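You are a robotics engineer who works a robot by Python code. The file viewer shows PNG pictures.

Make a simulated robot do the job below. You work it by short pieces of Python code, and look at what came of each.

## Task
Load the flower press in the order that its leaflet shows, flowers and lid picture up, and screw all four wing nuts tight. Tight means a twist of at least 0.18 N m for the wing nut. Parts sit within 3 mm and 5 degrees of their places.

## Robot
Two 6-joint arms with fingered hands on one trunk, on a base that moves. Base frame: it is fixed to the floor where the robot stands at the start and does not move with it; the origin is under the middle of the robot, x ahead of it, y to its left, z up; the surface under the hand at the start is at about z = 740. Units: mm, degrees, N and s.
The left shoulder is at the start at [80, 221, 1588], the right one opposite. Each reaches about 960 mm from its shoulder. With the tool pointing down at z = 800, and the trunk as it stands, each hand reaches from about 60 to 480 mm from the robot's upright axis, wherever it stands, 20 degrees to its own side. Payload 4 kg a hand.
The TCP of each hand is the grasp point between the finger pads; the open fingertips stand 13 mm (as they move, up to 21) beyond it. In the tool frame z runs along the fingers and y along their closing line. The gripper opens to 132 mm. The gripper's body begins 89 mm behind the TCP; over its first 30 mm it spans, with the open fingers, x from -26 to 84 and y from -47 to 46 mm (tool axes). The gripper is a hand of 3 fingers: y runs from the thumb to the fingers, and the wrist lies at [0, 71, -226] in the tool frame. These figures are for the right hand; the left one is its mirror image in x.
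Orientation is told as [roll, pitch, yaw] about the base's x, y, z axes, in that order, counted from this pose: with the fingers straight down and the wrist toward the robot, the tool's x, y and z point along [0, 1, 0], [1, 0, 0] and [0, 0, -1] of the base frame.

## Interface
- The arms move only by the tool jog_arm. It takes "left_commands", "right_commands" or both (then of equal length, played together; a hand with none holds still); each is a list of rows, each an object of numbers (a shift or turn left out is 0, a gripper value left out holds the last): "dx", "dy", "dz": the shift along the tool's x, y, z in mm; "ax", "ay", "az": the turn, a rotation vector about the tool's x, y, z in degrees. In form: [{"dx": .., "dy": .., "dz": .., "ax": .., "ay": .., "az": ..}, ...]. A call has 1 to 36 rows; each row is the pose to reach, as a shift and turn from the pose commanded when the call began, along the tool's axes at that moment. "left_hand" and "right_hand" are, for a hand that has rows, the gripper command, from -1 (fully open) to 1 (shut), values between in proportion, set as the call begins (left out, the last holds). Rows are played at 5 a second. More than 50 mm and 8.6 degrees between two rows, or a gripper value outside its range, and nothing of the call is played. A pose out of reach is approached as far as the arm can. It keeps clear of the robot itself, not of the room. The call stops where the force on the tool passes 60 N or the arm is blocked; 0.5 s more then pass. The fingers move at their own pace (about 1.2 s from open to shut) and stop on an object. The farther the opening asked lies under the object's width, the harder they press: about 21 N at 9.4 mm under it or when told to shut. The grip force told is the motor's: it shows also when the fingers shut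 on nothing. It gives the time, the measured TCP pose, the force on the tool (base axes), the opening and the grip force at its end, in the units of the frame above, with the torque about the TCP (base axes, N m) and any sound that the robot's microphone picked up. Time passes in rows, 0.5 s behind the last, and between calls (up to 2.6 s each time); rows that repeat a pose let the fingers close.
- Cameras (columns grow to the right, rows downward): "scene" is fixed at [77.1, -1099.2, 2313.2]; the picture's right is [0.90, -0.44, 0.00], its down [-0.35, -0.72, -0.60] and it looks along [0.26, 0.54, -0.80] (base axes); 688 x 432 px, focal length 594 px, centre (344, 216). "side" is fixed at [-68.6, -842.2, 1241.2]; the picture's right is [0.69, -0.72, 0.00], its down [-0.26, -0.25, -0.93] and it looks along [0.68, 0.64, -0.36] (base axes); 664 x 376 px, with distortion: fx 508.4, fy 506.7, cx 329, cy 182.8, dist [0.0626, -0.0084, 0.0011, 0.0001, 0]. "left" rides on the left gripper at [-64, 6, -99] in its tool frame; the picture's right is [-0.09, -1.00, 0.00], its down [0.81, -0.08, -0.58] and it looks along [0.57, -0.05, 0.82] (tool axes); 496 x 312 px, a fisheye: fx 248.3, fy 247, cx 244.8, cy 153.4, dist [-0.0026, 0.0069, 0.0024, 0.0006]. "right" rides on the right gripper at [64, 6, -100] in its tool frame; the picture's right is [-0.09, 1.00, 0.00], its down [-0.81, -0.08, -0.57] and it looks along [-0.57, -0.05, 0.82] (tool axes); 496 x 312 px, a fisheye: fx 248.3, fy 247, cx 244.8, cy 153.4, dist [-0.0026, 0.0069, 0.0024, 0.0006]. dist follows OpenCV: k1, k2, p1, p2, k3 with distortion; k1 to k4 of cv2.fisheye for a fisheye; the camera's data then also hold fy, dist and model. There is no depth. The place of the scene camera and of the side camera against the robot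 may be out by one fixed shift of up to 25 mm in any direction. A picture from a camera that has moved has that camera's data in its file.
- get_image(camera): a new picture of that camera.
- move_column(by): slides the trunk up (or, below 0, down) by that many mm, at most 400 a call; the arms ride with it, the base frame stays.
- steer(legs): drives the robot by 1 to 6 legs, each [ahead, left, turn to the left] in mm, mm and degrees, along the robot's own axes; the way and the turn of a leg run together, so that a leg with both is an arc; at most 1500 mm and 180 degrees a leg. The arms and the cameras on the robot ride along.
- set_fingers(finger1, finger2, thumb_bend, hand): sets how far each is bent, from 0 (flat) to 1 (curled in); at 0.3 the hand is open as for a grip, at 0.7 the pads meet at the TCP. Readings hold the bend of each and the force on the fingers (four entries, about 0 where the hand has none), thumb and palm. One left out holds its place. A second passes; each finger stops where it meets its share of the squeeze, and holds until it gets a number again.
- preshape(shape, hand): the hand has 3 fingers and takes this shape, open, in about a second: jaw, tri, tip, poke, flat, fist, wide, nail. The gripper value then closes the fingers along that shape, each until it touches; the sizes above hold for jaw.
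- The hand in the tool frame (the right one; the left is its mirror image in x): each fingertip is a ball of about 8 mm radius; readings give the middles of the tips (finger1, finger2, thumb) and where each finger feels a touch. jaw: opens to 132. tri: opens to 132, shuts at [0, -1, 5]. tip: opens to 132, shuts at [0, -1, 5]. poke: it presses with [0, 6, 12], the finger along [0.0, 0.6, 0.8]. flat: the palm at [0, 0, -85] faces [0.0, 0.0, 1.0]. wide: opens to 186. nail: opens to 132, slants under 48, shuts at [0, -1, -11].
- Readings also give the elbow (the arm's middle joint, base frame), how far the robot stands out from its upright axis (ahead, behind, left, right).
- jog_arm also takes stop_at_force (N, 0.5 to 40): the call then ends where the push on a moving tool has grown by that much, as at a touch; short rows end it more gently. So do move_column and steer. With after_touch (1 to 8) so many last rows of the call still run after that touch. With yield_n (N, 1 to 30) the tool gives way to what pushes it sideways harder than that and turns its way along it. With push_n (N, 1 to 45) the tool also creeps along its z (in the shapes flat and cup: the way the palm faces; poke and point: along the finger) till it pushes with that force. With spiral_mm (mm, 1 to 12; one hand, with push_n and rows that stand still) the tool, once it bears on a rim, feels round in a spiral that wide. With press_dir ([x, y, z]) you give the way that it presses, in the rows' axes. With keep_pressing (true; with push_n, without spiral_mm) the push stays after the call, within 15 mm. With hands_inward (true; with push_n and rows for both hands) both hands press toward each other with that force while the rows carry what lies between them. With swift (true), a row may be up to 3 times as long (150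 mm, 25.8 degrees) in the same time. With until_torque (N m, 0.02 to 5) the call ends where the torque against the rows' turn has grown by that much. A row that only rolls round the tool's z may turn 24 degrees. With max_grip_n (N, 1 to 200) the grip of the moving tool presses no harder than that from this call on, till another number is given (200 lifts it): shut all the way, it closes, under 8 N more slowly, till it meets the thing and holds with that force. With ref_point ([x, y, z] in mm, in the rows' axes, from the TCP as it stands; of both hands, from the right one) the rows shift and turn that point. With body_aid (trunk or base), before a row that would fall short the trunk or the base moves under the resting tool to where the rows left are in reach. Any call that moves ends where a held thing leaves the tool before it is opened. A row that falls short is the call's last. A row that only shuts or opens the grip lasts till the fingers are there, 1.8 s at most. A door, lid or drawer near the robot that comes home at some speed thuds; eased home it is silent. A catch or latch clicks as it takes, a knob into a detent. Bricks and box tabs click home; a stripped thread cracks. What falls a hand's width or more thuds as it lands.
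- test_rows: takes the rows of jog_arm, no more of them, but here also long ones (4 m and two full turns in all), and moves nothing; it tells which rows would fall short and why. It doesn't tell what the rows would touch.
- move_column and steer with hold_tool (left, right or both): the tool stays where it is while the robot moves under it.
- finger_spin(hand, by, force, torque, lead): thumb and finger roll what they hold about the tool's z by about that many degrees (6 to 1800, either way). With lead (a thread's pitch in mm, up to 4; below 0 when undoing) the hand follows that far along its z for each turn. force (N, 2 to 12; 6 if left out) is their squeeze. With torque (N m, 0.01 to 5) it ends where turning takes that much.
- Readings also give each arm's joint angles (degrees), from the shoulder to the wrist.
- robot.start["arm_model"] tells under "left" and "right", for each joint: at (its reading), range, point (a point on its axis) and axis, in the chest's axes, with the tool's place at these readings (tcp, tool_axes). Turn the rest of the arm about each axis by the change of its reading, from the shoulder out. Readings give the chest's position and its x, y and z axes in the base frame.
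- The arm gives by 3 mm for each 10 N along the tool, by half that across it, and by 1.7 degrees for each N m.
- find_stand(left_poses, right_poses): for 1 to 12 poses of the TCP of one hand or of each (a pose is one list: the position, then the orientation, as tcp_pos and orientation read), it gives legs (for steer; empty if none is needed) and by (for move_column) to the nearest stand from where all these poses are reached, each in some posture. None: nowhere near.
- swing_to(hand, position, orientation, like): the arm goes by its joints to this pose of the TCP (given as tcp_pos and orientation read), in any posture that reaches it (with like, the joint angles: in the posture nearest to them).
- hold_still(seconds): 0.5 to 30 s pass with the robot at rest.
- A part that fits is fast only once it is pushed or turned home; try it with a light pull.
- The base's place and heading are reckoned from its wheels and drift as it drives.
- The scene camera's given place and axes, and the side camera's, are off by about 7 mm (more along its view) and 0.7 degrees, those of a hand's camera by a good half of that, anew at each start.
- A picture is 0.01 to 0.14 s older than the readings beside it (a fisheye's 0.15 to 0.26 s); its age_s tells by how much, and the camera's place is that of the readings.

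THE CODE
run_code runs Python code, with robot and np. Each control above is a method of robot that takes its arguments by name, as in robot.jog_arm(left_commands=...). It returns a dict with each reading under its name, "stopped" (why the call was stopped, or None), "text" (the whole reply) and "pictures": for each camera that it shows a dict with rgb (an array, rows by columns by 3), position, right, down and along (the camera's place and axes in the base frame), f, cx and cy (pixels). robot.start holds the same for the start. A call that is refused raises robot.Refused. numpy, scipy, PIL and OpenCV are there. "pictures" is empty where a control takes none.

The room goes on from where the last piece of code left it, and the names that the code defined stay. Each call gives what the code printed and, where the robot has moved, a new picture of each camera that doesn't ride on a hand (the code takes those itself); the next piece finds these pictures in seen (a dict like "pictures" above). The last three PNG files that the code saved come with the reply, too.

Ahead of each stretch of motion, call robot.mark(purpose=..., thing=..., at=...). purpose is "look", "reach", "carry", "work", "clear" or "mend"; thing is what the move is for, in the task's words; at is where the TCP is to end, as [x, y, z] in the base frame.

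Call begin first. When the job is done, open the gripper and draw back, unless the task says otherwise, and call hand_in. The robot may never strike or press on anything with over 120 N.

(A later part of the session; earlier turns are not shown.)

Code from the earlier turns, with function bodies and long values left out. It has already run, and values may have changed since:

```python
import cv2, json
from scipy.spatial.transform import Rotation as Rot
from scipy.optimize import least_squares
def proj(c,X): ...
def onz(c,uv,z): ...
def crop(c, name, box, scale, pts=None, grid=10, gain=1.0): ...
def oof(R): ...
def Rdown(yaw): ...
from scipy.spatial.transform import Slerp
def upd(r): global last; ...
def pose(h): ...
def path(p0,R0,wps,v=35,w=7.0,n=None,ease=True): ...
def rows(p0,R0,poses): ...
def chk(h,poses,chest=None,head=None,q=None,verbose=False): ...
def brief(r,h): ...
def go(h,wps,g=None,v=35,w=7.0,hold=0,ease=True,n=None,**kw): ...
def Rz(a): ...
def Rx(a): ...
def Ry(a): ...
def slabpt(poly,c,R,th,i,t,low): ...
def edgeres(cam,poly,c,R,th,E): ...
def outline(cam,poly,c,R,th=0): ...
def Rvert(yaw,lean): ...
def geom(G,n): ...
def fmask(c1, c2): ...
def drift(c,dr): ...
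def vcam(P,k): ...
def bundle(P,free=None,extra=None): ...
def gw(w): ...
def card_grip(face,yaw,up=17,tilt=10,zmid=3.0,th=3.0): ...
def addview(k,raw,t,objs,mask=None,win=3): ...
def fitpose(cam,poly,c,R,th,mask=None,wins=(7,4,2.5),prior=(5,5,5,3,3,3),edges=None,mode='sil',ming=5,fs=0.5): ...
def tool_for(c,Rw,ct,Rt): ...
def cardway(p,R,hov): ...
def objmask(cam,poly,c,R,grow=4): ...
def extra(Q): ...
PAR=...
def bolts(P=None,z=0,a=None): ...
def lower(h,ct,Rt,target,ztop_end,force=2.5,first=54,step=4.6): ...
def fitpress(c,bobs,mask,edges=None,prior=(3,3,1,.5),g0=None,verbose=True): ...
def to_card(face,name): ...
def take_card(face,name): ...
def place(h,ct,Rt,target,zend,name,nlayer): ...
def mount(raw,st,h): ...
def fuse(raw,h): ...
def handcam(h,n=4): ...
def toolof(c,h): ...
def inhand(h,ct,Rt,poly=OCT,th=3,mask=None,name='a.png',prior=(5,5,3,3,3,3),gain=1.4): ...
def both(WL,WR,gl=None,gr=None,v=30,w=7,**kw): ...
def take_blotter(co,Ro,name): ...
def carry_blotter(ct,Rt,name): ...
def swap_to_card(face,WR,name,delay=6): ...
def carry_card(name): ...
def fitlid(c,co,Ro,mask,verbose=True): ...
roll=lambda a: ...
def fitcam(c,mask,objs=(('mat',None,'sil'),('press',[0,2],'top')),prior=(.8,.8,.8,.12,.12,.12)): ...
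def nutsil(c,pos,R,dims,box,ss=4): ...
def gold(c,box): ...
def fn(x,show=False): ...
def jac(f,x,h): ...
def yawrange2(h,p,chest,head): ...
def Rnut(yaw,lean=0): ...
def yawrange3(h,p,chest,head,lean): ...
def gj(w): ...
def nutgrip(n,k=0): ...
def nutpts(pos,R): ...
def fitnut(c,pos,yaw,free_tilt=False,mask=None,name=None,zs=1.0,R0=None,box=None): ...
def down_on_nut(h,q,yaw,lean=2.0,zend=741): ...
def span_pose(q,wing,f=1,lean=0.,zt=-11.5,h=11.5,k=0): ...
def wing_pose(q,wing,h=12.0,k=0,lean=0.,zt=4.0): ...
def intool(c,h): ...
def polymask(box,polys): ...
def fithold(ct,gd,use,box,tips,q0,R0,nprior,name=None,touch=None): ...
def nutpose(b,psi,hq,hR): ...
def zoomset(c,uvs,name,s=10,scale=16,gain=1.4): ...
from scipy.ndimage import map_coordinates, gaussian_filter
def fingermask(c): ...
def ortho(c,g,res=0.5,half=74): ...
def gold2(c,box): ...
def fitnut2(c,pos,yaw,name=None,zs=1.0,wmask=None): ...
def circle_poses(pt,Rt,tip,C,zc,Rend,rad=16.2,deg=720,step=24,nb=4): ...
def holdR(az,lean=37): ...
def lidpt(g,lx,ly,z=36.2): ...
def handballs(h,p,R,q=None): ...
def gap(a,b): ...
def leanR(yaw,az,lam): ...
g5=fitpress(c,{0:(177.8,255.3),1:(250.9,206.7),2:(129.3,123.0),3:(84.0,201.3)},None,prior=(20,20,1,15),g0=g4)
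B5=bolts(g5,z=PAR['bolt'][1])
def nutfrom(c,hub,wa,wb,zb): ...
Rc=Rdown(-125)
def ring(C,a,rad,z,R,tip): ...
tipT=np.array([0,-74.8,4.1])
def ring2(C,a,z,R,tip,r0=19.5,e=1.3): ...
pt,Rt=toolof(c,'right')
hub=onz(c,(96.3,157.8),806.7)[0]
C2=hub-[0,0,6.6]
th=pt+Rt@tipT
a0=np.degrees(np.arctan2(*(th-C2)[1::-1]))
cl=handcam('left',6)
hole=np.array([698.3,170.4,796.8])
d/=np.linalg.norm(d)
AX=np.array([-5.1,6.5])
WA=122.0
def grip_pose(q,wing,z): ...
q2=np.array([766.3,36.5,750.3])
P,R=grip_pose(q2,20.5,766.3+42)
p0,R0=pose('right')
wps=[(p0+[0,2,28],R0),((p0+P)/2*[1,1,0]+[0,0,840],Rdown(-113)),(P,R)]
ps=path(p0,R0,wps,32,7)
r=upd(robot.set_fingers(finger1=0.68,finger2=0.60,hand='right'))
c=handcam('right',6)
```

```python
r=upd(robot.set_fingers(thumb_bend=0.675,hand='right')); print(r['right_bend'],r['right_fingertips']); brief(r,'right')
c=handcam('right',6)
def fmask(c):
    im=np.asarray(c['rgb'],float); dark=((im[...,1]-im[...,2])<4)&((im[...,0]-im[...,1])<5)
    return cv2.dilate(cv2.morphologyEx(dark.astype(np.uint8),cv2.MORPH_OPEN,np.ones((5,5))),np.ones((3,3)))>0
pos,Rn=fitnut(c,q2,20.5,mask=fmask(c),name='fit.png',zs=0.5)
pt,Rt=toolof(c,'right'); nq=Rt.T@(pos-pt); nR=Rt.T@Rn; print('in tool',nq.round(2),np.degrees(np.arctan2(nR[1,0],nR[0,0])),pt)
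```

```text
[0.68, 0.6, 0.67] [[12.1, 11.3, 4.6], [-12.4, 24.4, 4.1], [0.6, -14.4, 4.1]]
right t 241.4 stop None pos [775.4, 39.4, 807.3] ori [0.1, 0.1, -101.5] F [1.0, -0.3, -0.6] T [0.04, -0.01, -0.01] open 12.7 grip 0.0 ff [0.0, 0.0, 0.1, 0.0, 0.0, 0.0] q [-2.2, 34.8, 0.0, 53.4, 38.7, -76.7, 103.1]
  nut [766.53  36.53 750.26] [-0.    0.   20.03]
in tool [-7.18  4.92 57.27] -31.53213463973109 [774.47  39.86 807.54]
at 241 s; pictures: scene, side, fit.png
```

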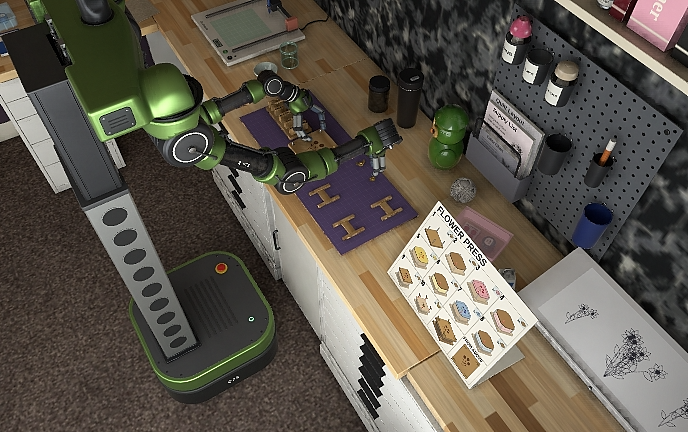

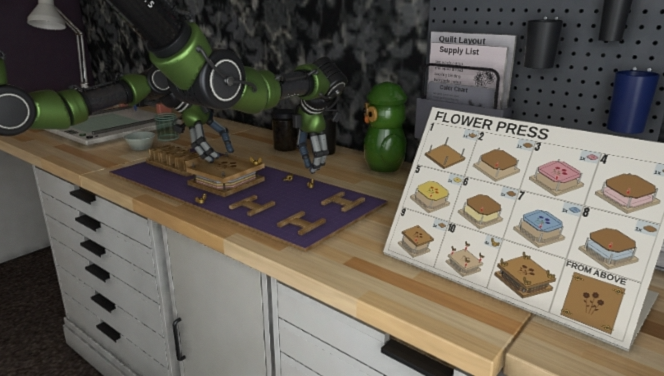

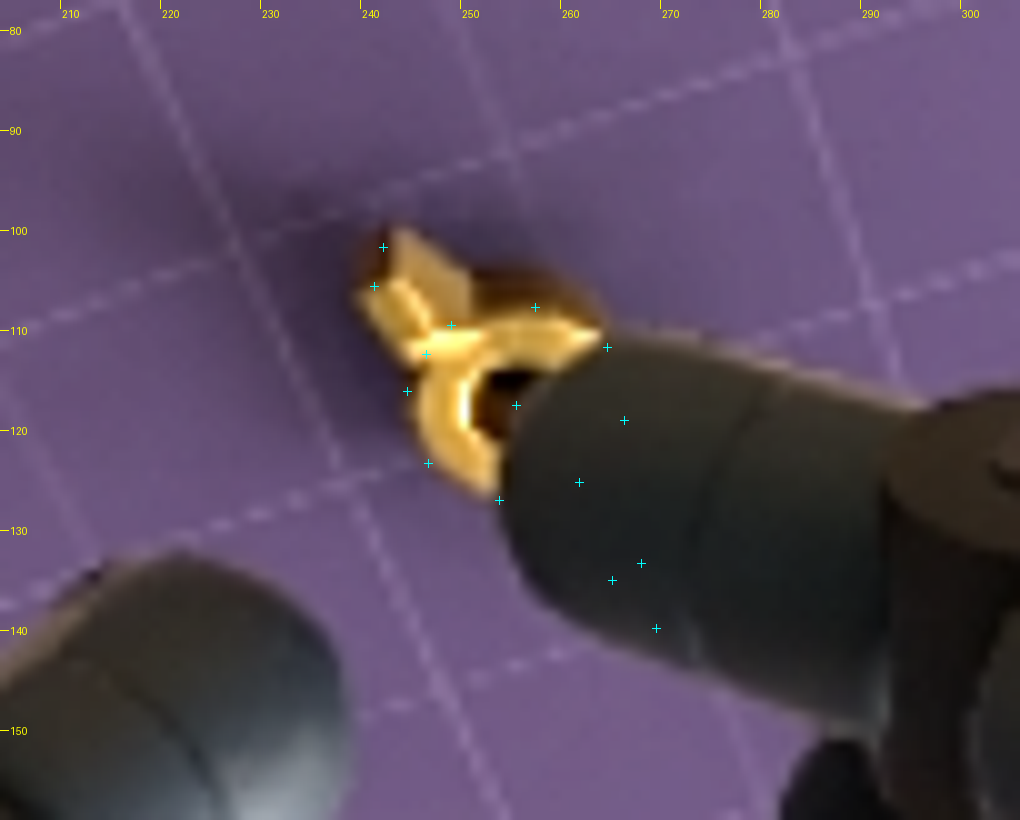

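```python
d=nq-np.array([-5.1,6.2,15.7])
cmds=[dict(dx=float(d[0]*min(1,z/16)),dy=float(d[1]*min(1,z/16)),dz=float(z)) for z in [7,16,24,d[2]-9,d[2]-4,d[2]-1.2,d[2],d[2]]]
r=upd(robot.jog_arm(right_commands=cmds[:3])) if False else None
r=upd(robot.jog_arm(right_commands=cmds,stop_at_force=3)); brief(r,'right')
c=handcam('right',4)
pos,Rn=fitnut(c,pos,20,mask=fmask(c),name='fit.png',zs=0.5)
pt,Rt=toolof(c,'right'); nq=Rt.T@(pos-pt); nR=Rt.T@Rn; print('in tool',nq.round(2),np.degrees(np.arctan2(nR[1,0],nR[0,0])),pt)
for nm,t in zip(['F1','F2','T'],r['right_fingertips']): print(nm,(nR.T@(np.array(t)-nq)).round(1))
for nm,t in zip(['F1','F2','T'],[(11.8,5.2,3.3),(-12.2,21,4.5),(0.2,-6.5,3.0)]): print(nm,'contact',(nR.T@(np.array(t)-nq)).round(1))
```

```text
right t 243.8 stop None pos [772.8, 42.7, 764.9] ori [0.1, 0.1, -101.5] F [-0.6, 0.3, -0.5] T [-0.06, -0.02, 0.0] open 12.7 grip 0.1 ff [0.0, 0.1, 0.1, 0.0, 0.1, 0.0] q [-2.4, 36.7, 0.0, 42.9, 40.3, -70.0, 97.6]
  nut [768.11  36.55 750.31] [-0.    0.   19.42]
in tool [-3.45  7.03 14.22] -30.877932920243946 [772.84  42.76 764.55]
F1 [ 11.1 -11.6   9.7]
F2 [-16.6 -10.3  10.1]
T [14.4 16.3 10.1]
F1 contact [14.  -6.2 11. ]
F2 contact [-14.7  -7.5   9.7]
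T contact [10.   9.8 11.2]
at 244 s; pictures: scene, side, fit.png
```

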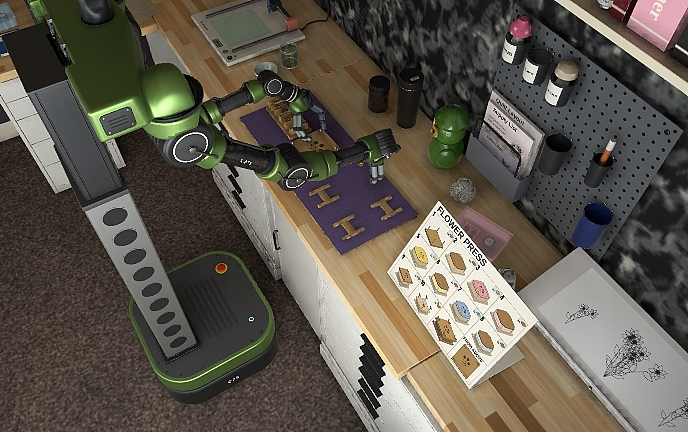

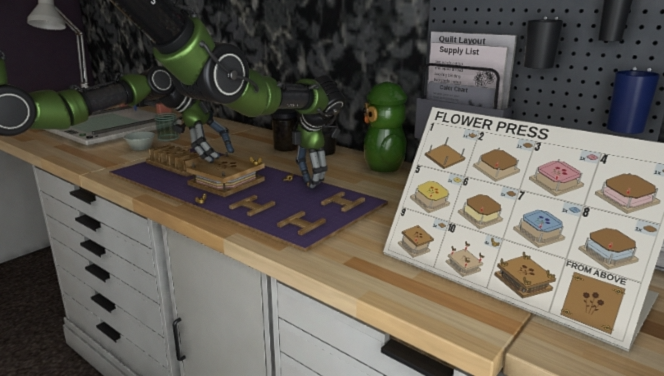

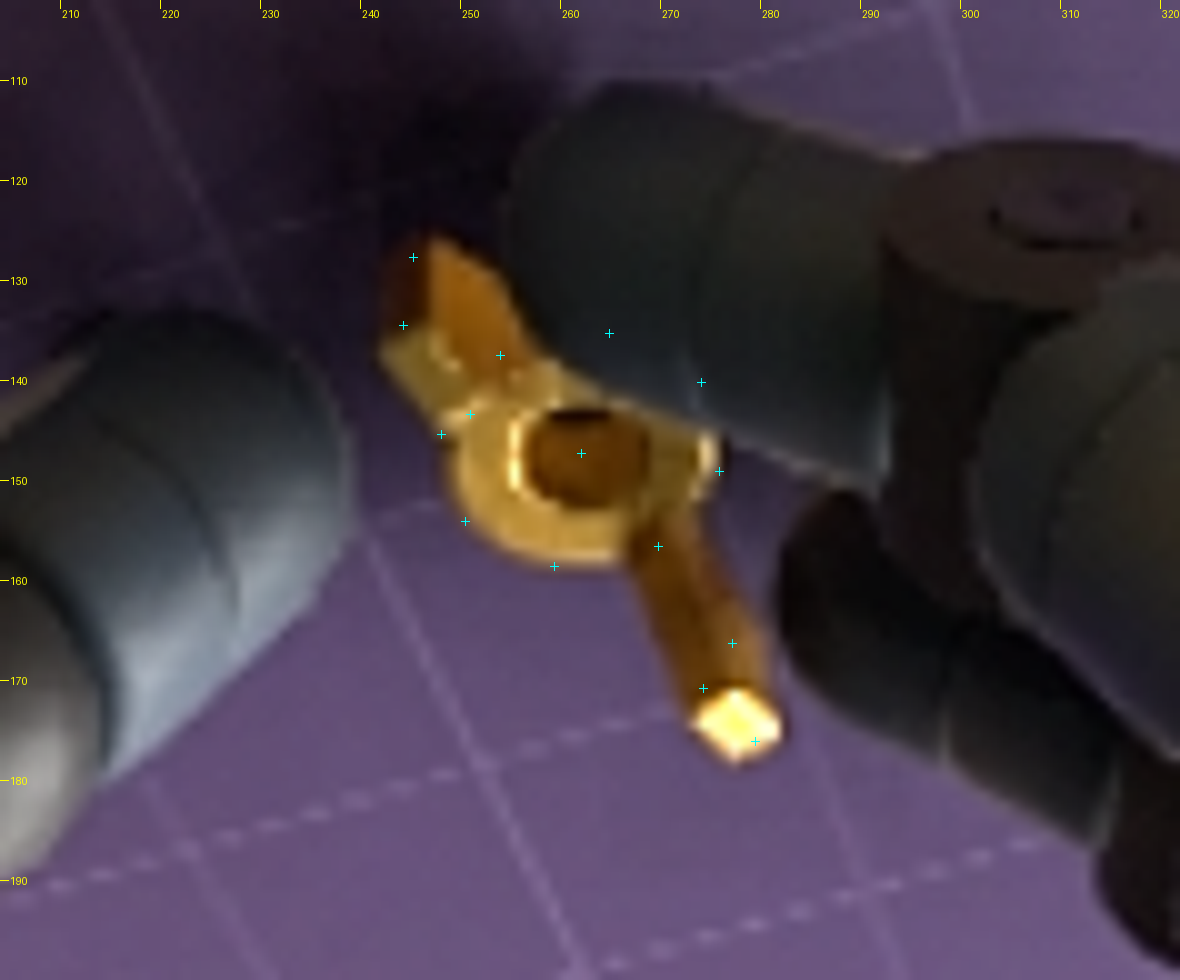

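```python
r=upd(robot.jog_arm(right_commands=[dict(dx=1.5,dy=0.4,dz=-1.3)])); brief(r,'right')
c=handcam('right',3); pos,Rn=fitnut(c,pos,20,mask=fmask(c),zs=0.5)
pt,Rt=toolof(c,'right'); nq=Rt.T@(pos-pt); nR=Rt.T@Rn; print('in tool',nq.round(2))
if abs(nq[0]+5.1)<1.2:
    r=upd(robot.set_fingers(finger1=0.728,finger2=0.622,thumb_bend=0.718,hand='right')); brief(r,'right'); print(r['right_bend'],r['right_fingertips'],r.get('right_touch'))
c=handcam('right',4)
crop(c,'r.png',(200,100,330,210),9,gain=1.6)
```

```text
right t 244.6 stop None pos [773.2, 42.3, 768.3] ori [0.1, 0.1, -101.5] F [0.0, -0.2, 0.1] T [0.0, -0.02, -0.03] open 12.7 grip 0.1 ff [0.1, 0.0, 0.0, 0.0, 0.0, 0.0] q [-2.3, 36.8, 0.0, 42.9, 40.3, -70.1, 97.6]
  nut [768.02  36.46 752.77] [-0.    0.   19.47]
in tool [-4.56  6.4  14.89]
right t 245.8 stop None pos [773.2, 42.4, 768.4] ori [0.1, 0.1, -101.5] F [-0.3, 0.3, -0.3] T [0.02, 0.02, 0.01] open 1.6 grip 3.2 ff [3.5, 0.4, 0.0, 0.0, 4.2, 0.1] q [-2.3, 36.9, 0.0, 42.9, 40.3, -70.1, 97.6]
[0.72, 0.62, 0.7] [[11.7, 5.8, 3.0], [-12.9, 22.2, 4.8], [0.1, -7.2, 4.0]] [[8.5, -0.2, 3.7], [-15.7, 15.9, 6.3], [4.2, -0.9, 3.7]]
at 246 s; pictures: scene, side, r.png
```

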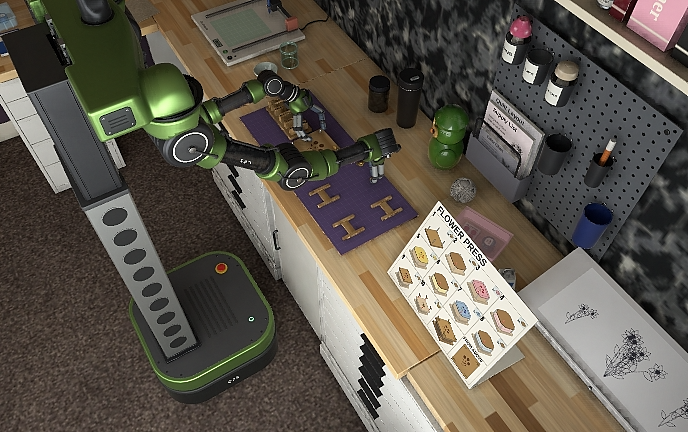

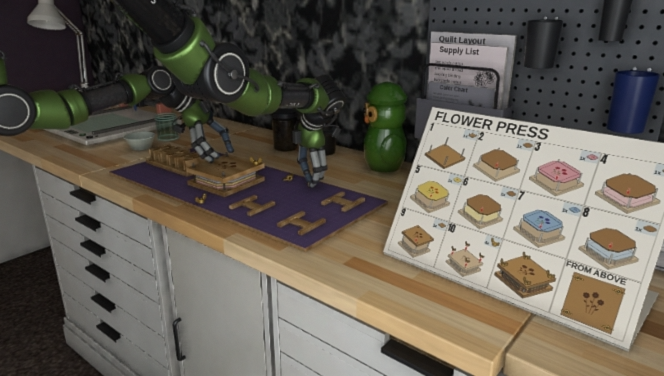

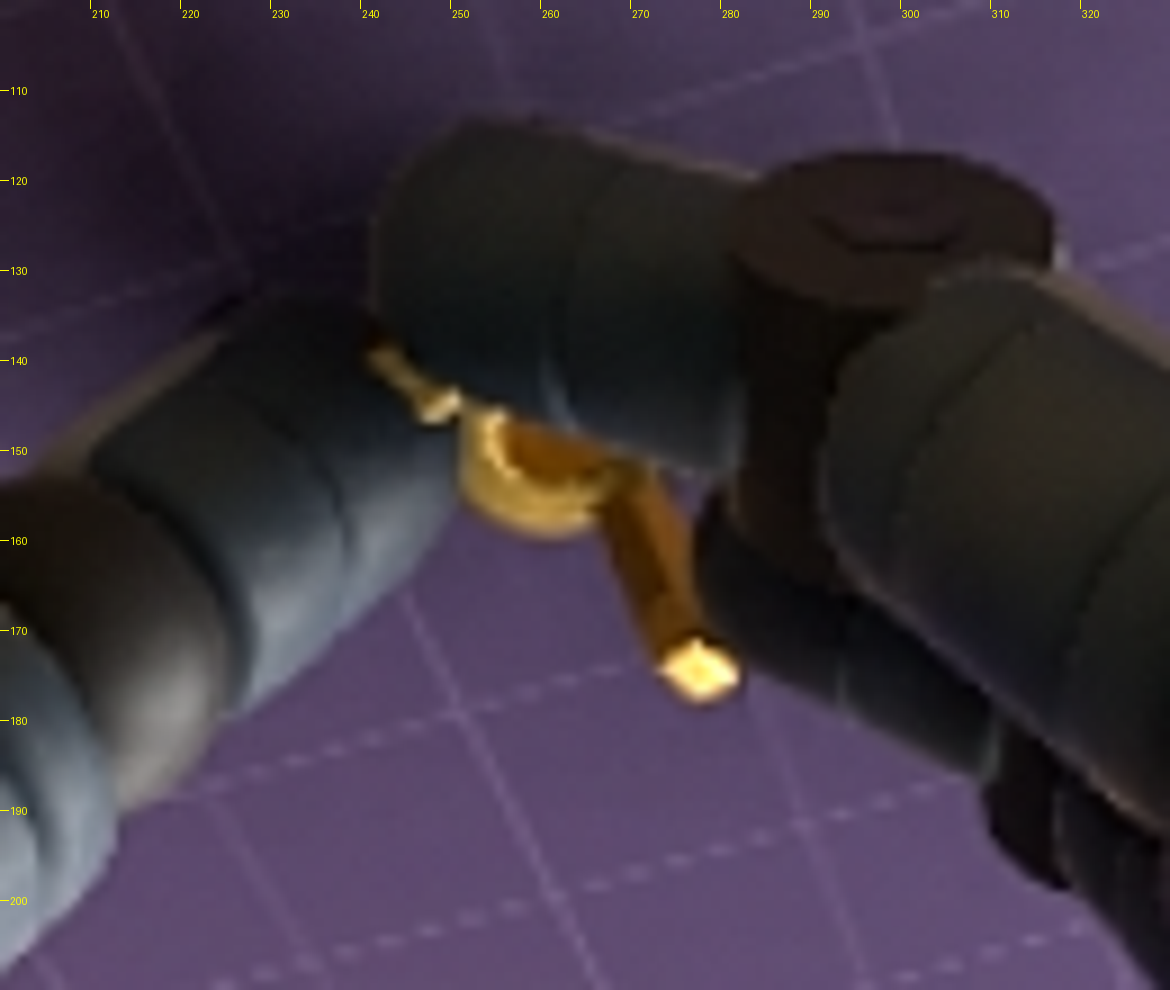

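```python
def holdfit(c,r,q0,R0,name='m.png',h='right'):
    ct=intool(c,h); tips=np.array(r[h+'_fingertips']); tch=np.array(r[h+'_touch'],float)
    ns=[(tips[0]-tch[0]),(tips[1]-tch[1]),(tch[2]-tips[2])]; ns=[v/np.linalg.norm(v) for v in ns]
    n=0.25*ns[0]+0.3*ns[1]+0.45*ns[2]; n/=np.linalg.norm(n); print('n',n.round(2))
    bx=np.array([232,125,292,190]); gd=gold(ct,bx)
    use=polymask(bx,[[(234,134),(240,134),(241.5,137),(245,141),(249,144),(249.5,151),(234,151)],
                  [(253.5,151),(272,155),(275,166),(278,171),(283,173),(286,179),(280,186),(260,186),(250,175),(250,161),(253.5,157)]])
    return fithold(ct,gd,use,bx,tips,q0,R0,n,name,touch=tch)
hq,hR=holdfit(c,r,nq+[0,0.3,0.3],nR)
Bn=B5[1]; 
pn,Rn_=pose('right'); 
yaw0=-47; psi=yaw0+122
P,R=nutpose(Bn+[0,0,32],psi,hq,hR); print(P,oof(R))
wps=[(pn+[0,0,45],Rn_),(np.array([690,72,850.]),Slerp([0,1],Rot.from_matrix([Rn_,R]))(0.5).as_matrix()),(P,R)]
ps=path(pn,Rn_,wps,32,7); q=chk('right',ps)
tr=[nutpose(Bn-[0,0,6],psi-a,hq,hR) for a in range(0,81,10)]; chk('right',tr,q=q)
Lb=handballs('left',*pose('left')); print([round(gap(Lb,handballs('right',p,R))) for p,R in ps+tr])
```

```text
n [ 0.48  0.87 -0.11]
base [-4.76  7.93 15.35] axis up [-0.05 -0.08 -1.  ] wing [ 0.82 -0.56  0.  ] x [-0.2   1.23  0.16 -4.59  2.86 -3.42]
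   F1 [14.7 -8.7 11.6]
   F2 [-14.8  -8.1   9.8]
   T [12.5  8.6 12.3]
  touch F1 [15.5 -1.9 11.6]
  touch F2 [-13.6  -1.2   8.9]
  touch T [12.3  1.1 11.8]
[585.06 166.05 853.78] [ -2.92   4.55 -49.51]
right 12 rows; margin 2.2 err 0.0 max step 6.8 end [ -19.   22.   80.   46. -113.   89.]
right 9 rows; margin 6.6 err 0.0 max step 11.4 end [-22.   5.  97.  21. -63. 154.]
[183, 186, 181, 166, 151, 137, 123, 108, 91, 76, 61, 52, 30, 40, 44, 38, 35, 35, 38, 42, 47]
at 246 s; pictures: m.png
```

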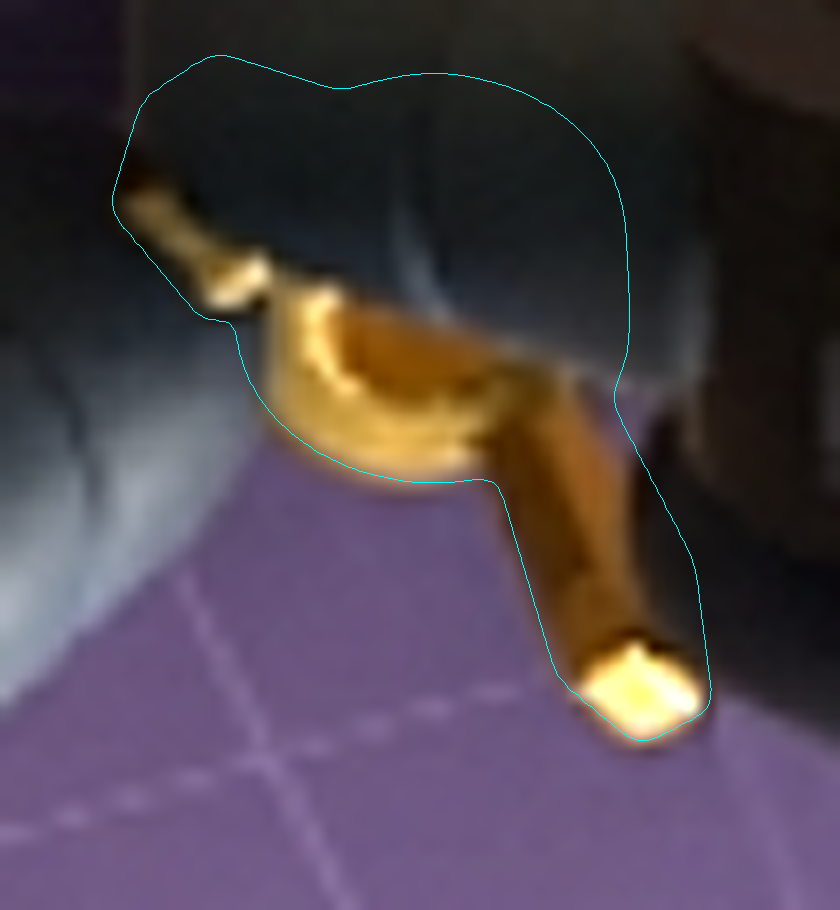

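```python
psi=68
P,R=nutpose(Bn+[0,0,32],psi,hq,hR)
wps=[(pn+[0,0,45],Rn_),(np.array([690,72,850.]),Slerp([0,1],Rot.from_matrix([Rn_,R]))(0.5).as_matrix()),(P,R)]
ps=[(pn+[0,0,5],Rn_)]+path(pn+[0,0,5],Rn_,wps,32,7); ps+=[ps[-1]]; chk('right',ps)
robot.mark(purpose='carry', thing='wing nut', at=list(map(float,P-[0,0,38])))
r=upd(robot.jog_arm(right_commands=rows(pn,Rn_,ps))); brief(r,'right'); brief(r,'left'); print(r['right_fingertips'],r.get('right_touch'))
c=handcam('right',6); cl=handcam('left',6)
crop(c,'r.png',(0,0,496,312),3,pts=proj(c,B5),gain=1.3)
crop(c,'r2.png',(200,80,330,200),9,pts=proj(c,np.vstack([B5,B5-[0,0,9.5]])),gain=1.6)
crop(cl,'l.png',(20,90,280,260),5,gain=1.6,pts=proj(cl,B5))
```

```text
right 13 rows; margin 6.3 err 0.0 max step 7.6 end [ -19.   21.   82.   46. -109.   94.]
right t 249.0 stop None pos [585.9, 165.6, 852.9] ori [-3.1, 4.6, -56.6] F [0.5, -0.2, -0.1] T [-0.01, -0.03, 0.01] open 1.5 grip 4.2 ff [4.0, 0.6, 0.1, 0.0, 4.5, 0.0] q [-18.0, 20.3, 0.0, 83.1, 46.3, -109.2, 94.1]
left t 249.0 stop None pos [662.5, 268.3, 816.7] ori [35.4, -1.0, -159.9] F [-0.5, -0.7, 24.9] T [-0.21, 0.97, 0.02] open 59.8 grip 0.0 ff [25.0, 0.0, 0.0, 0.0, 0.0, 0.0] q [-1.0, 5.0, 0.0, 91.8, 19.1, -49.4, -156.2]
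[[12.7, 4.4, 2.0], [-12.9, 22.2, 4.8], [0.1, -7.2, 4.0]] [[9.1, 0.6, 2.5], [-16.5, 16.0, 5.6], [3.6, -1.5, 3.2]]
at 249 s; pictures: scene, side, r.png, r2.png, l.png
```

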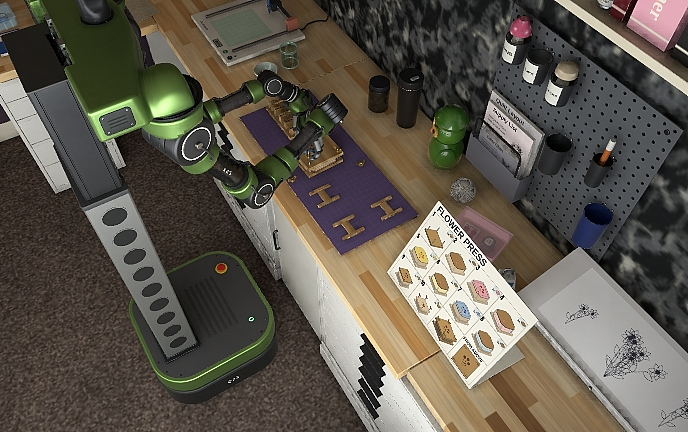

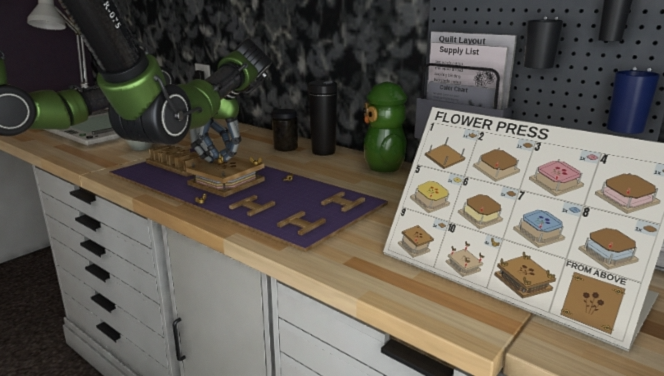

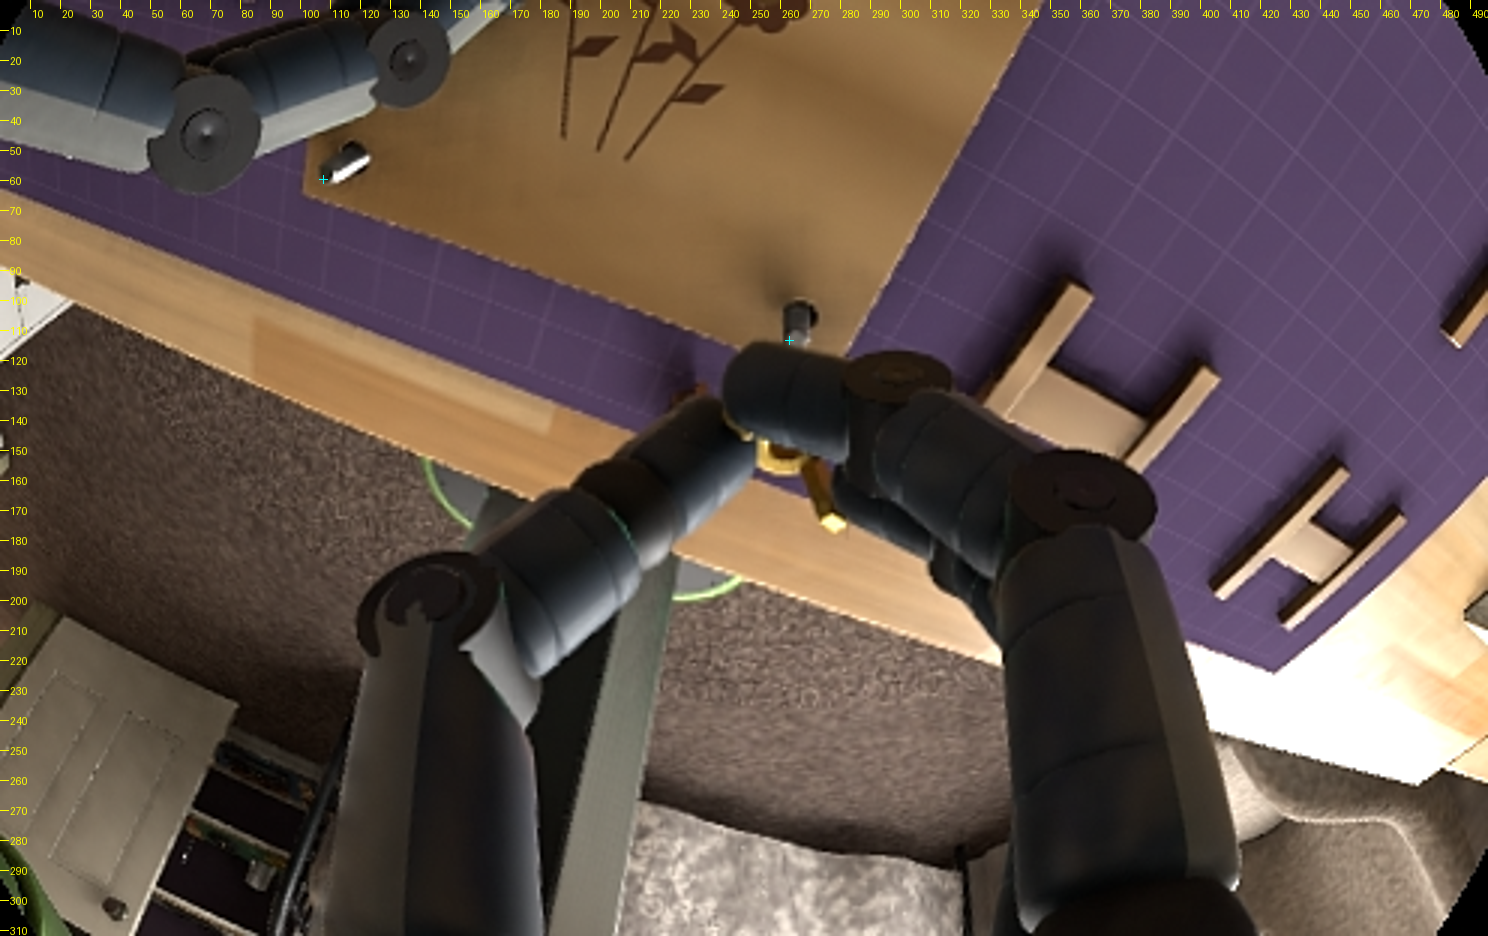

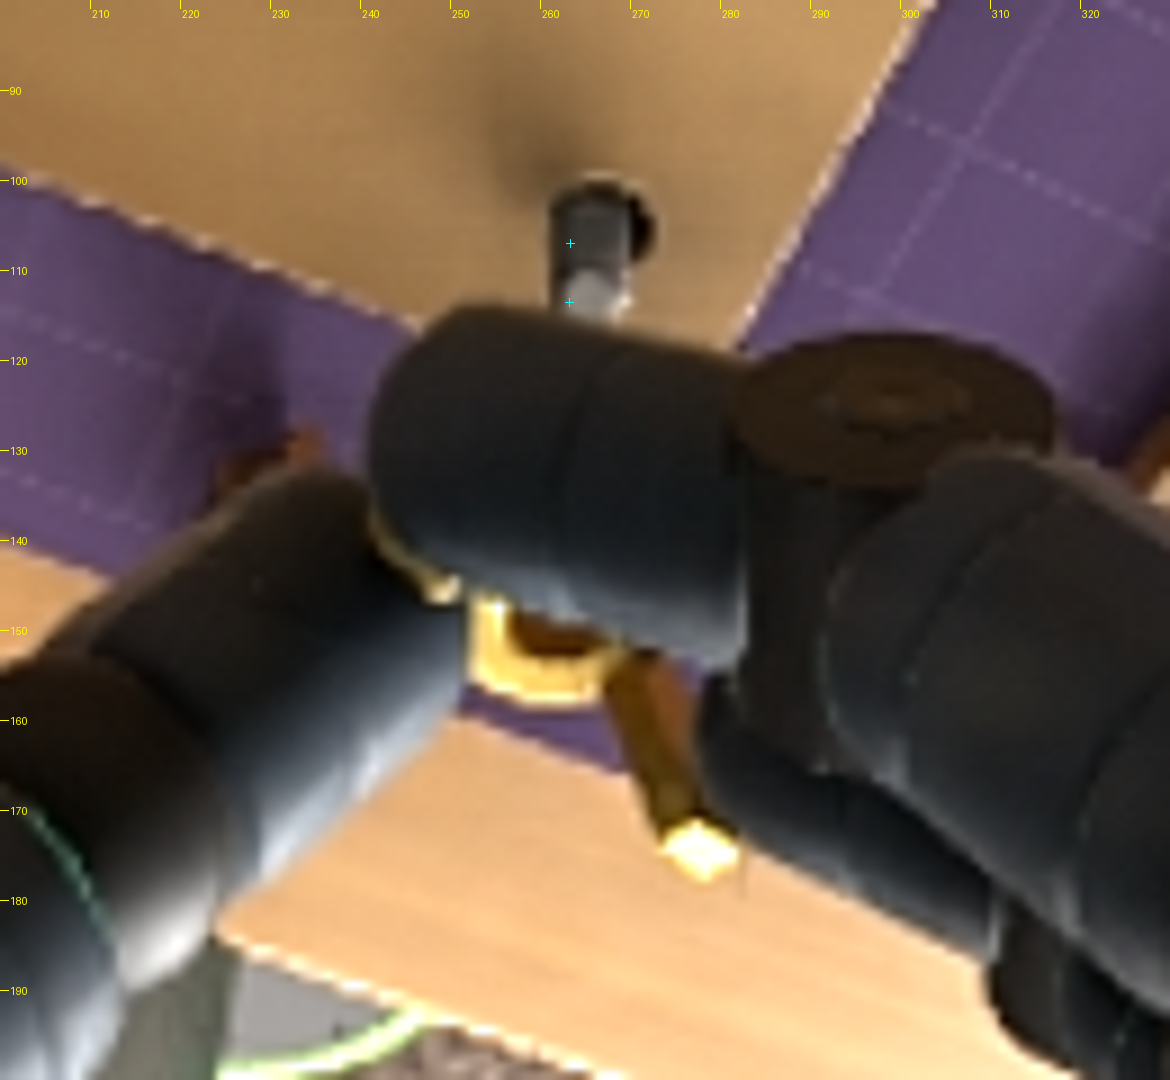

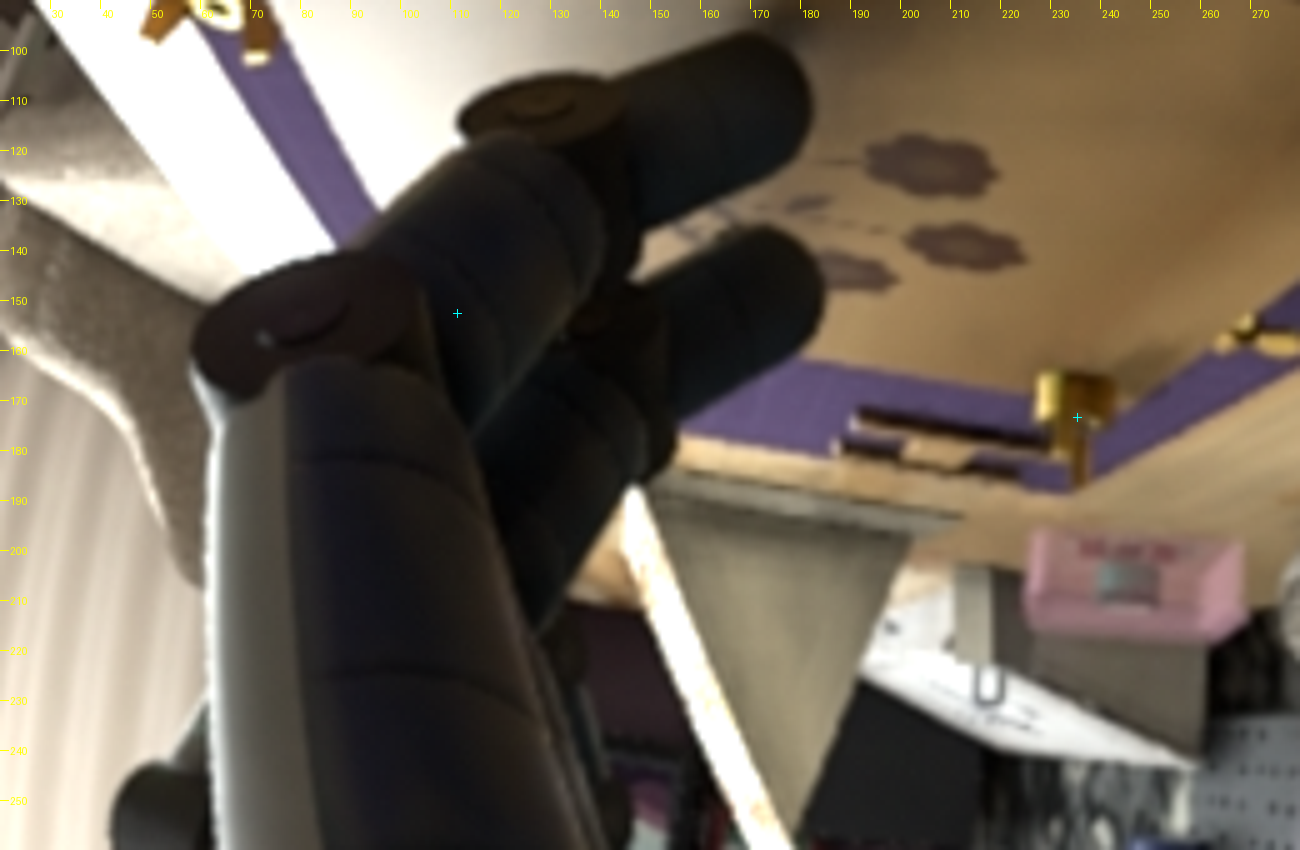

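```python
c_b1=c
g6=fitpress(c,{0:(109.8,57.3),1:(265.5,113.2)},None,prior=(5,5,1,1),g0=g5)
B6=bolts(g6,z=PAR['bolt'][1]); bt=onz(c,(265.5,113.2),B6[1][2])[0]
pt,Rt=toolof(c,'right'); nb=pt+Rt@(hq+[0.2,0,0]); dv=bt-nb; print('bolt-nut',dv,'axis',(Rt@hR[:,2]).round(3))
p0,R0=pose('right'); P=p0+dv+[0,0,3.5]
r=go('right',[(P,R0)],v=9,hold=1)
c=handcam('right',6)
crop(c,'r.png',(40,20,350,200),5,pts=proj(c,B6),gain=1.4)
```

```text
press [636.68 218.65 760.47   6.1 ] 0 [-0.15  0.17  0.08 -0.11]
bolt-nut [  1.2   -0.6  -31.17] axis [0. 0. 1.]
right t 250.6 stop None pos [586.7, 166.0, 826.1] ori [-3.1, 4.6, -56.7] F [0.1, 0.1, 0.6] T [-0.01, -0.02, 0.01] open 1.5 grip 5.0 ff [4.1, 0.6, 0.1, 0.0, 4.6, 0.1] q [-18.0, 20.2, 0.0, 78.6, 45.3, -106.0, 90.7]
at 251 s; pictures: scene, side, r.png
```

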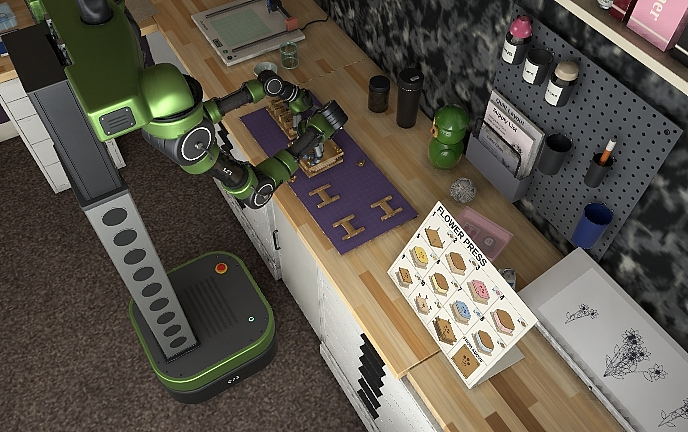

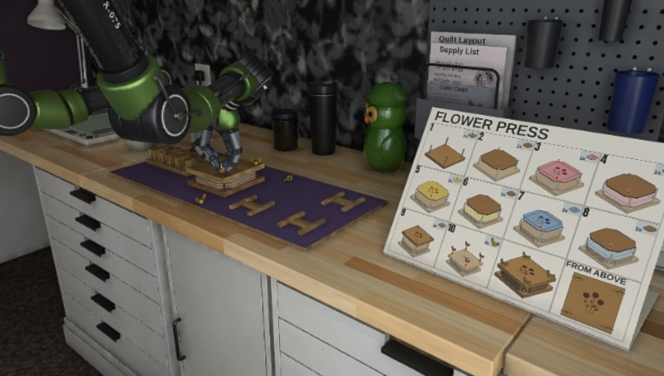

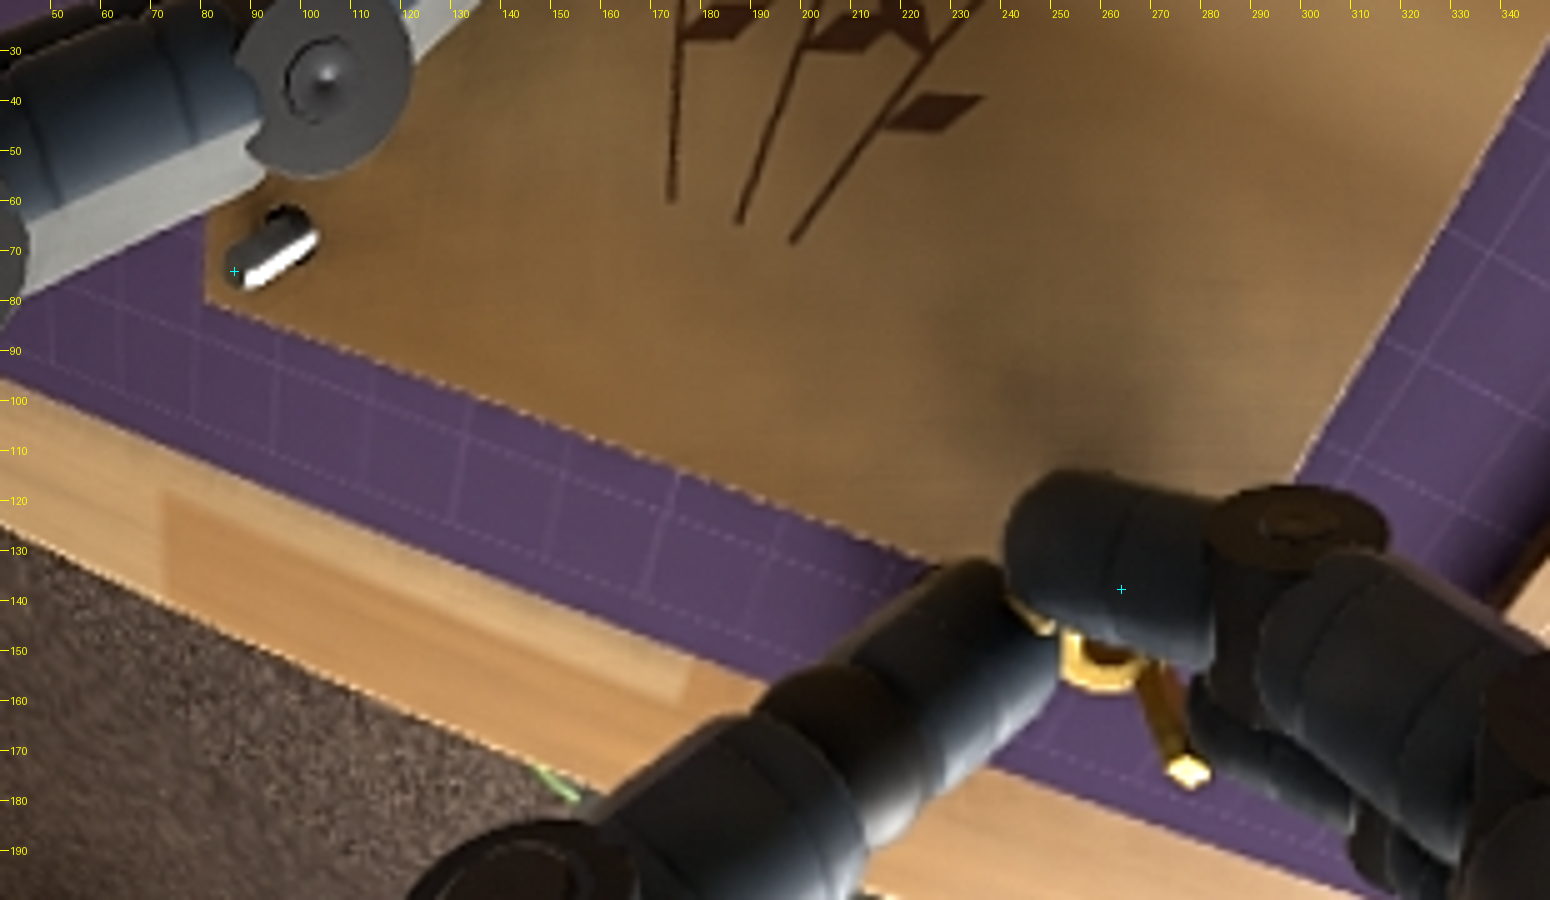

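```python
def orthog(c,g,res=0.7,half=76):
    a=np.arange(-half,half,res); X,Y=np.meshgrid(a,a); P=g[:3]+np.c_[X.ravel(),Y.ravel(),np.full(X.size,36.2)]@Rz(g[3]).T
    uv=proj(c,P)-0.5; rgb=np.asarray(c['rgb'],float)
    S=lambda A:map_coordinates(A,[uv[:,1],uv[:,0]],order=1,cval=0).reshape(X.shape)
    if '_ok' not in c:
        grey=(np.abs(rgb[...,0]-rgb[...,1])<0.09*rgb[...,0]+2)|((rgb[...,1]>rgb[...,0]))
        grey=cv2.morphologyEx(grey.astype(np.uint8),cv2.MORPH_OPEN,np.ones((2,2)))
        ok=(cv2.dilate(grey,np.ones((11,11)))==0).astype(float); ok[:3]=0; ok[-3:]=0; ok[:,:3]=0; ok[:,-3:]=0; c['_ok']=ok
    L=np.log(S(rgb[...,0]+rgb[...,1])+10); L=gaussian_filter(L,1.0)-gaussian_filter(L,4)
    m=S(c['_ok'])>0.99
    m&=(np.abs(X)<72.5)&(np.abs(Y)<72.5)
    for sx in(-1,1):
        for sy in(-1,1): m&=np.hypot(X-sx*56.7,Y-sy*56.7)>12
    from scipy.ndimage import binary_erosion
    return L,binary_erosion(m,iterations=2)
def register(cref,gref,c,g0=None):
    g0=np.array(gref if g0 is None else g0); L0,m0=orthog(cref,gref); _,m1=orthog(c,g0); m=m0&m1
    f=lambda x: np.r_[(orthog(c,g0+x)[0]-L0)[m],x/np.array([30,30,10,3])]
    s=least_squares(f,np.zeros(4),jac=lambda x:jac(f,x,[.3,.3,.3,.2]),loss='soft_l1',f_scale=0.03,max_nfev=15)
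    print('  reg',s.x.round(2),m.sum(),np.std(f(np.zeros(4))).round(4),np.std(s.fun).round(4)); return g0+s.x
g7=register(c_b1,g6,c)
pt,Rt=toolof(c,'right'); nb=pt+Rt@(hq+[0.2,0,0]); dv=bolts(g7,z=PAR['bolt'][1])[1]+(bt-B6[1])-nb; print('bolt-nut',dv)
```

```text
reg [ 0.15 -0.27 -0.85 -0.13] 14739 0.0494 0.0439
bolt-nut [-0.22 -0.96 -5.08]
at 251 s; pictures: none, as the robot has not moved
```

```python
p0,R0=pose('right')
ps=[(p0+[-0.2,-0.9,-z],R0) for z in [1.5,3,4.5,6,7.5,9,10.2,11]]
r=upd(robot.jog_arm(right_commands=rows(p0,R0,ps),stop_at_force=3.5)); brief(r,'right'); brief(r,'left')
print(r['right_fingertips'],r.get('right_touch'))
c=handcam('right',6)
crop(c,'r2.png',(200,90,330,200),9,gain=1.6)
g8=register(c_b1,g6,c)
pt,Rt=toolof(c,'right'); nb=pt+Rt@(hq+[0.2,0,0]); dv=bolts(g8,z=PAR['bolt'][1])[1]+(bt-B6[1])-nb; print('bolt-nut',dv)
```

```text
right t 252.2 stop stopped in row 6 (right hand): the force on the tool changed by as much as was asked; the commanded pose now lies on the row's line, as far along as the tool got pos [588.5, 164.4, 820.4] ori [-3.1, 4.6, -56.6] F [2.5, 0.5, -2.2] T [0.03, 0.01, 0.0] open 1.4 grip 4.9 ff [4.9, 1.2, 0.0, 0.0, 3.4, 0.0] q [-17.9, 20.0, 0.0, 77.9, 45.1, -105.4, 90.0]
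left t 252.2 stop stopped in row 6 (right hand): the force on the tool changed by as much as was asked; the commanded pose now lies on the row's line, as far along as the tool got pos [662.0, 270.1, 816.7] ori [35.6, -1.0, -159.9] F [-0.9, -1.0, 25.4] T [-0.2, 1.01, 0.02] open 59.7 grip 0.0 ff [25.5, 0.1, 0.0, 0.0, 0.1, 0.1] q [-1.0, 5.0, 0.0, 91.9, 19.2, -49.6, -156.2]
[[12.7, 4.4, 2.0], [-12.9, 22.2, 4.8], [0.1, -7.2, 4.0]] [[8.7, 0.2, 3.1], [-15.3, 17.1, 5.5], [3.5, -0.5, 2.6]]
  reg [ 0.49 -1.35  0.88 -0.21] 14511 0.0666 0.0486
bolt-nut [-0.63 -0.11  2.48]
at 252 s; pictures: scene, side, r2.png
```

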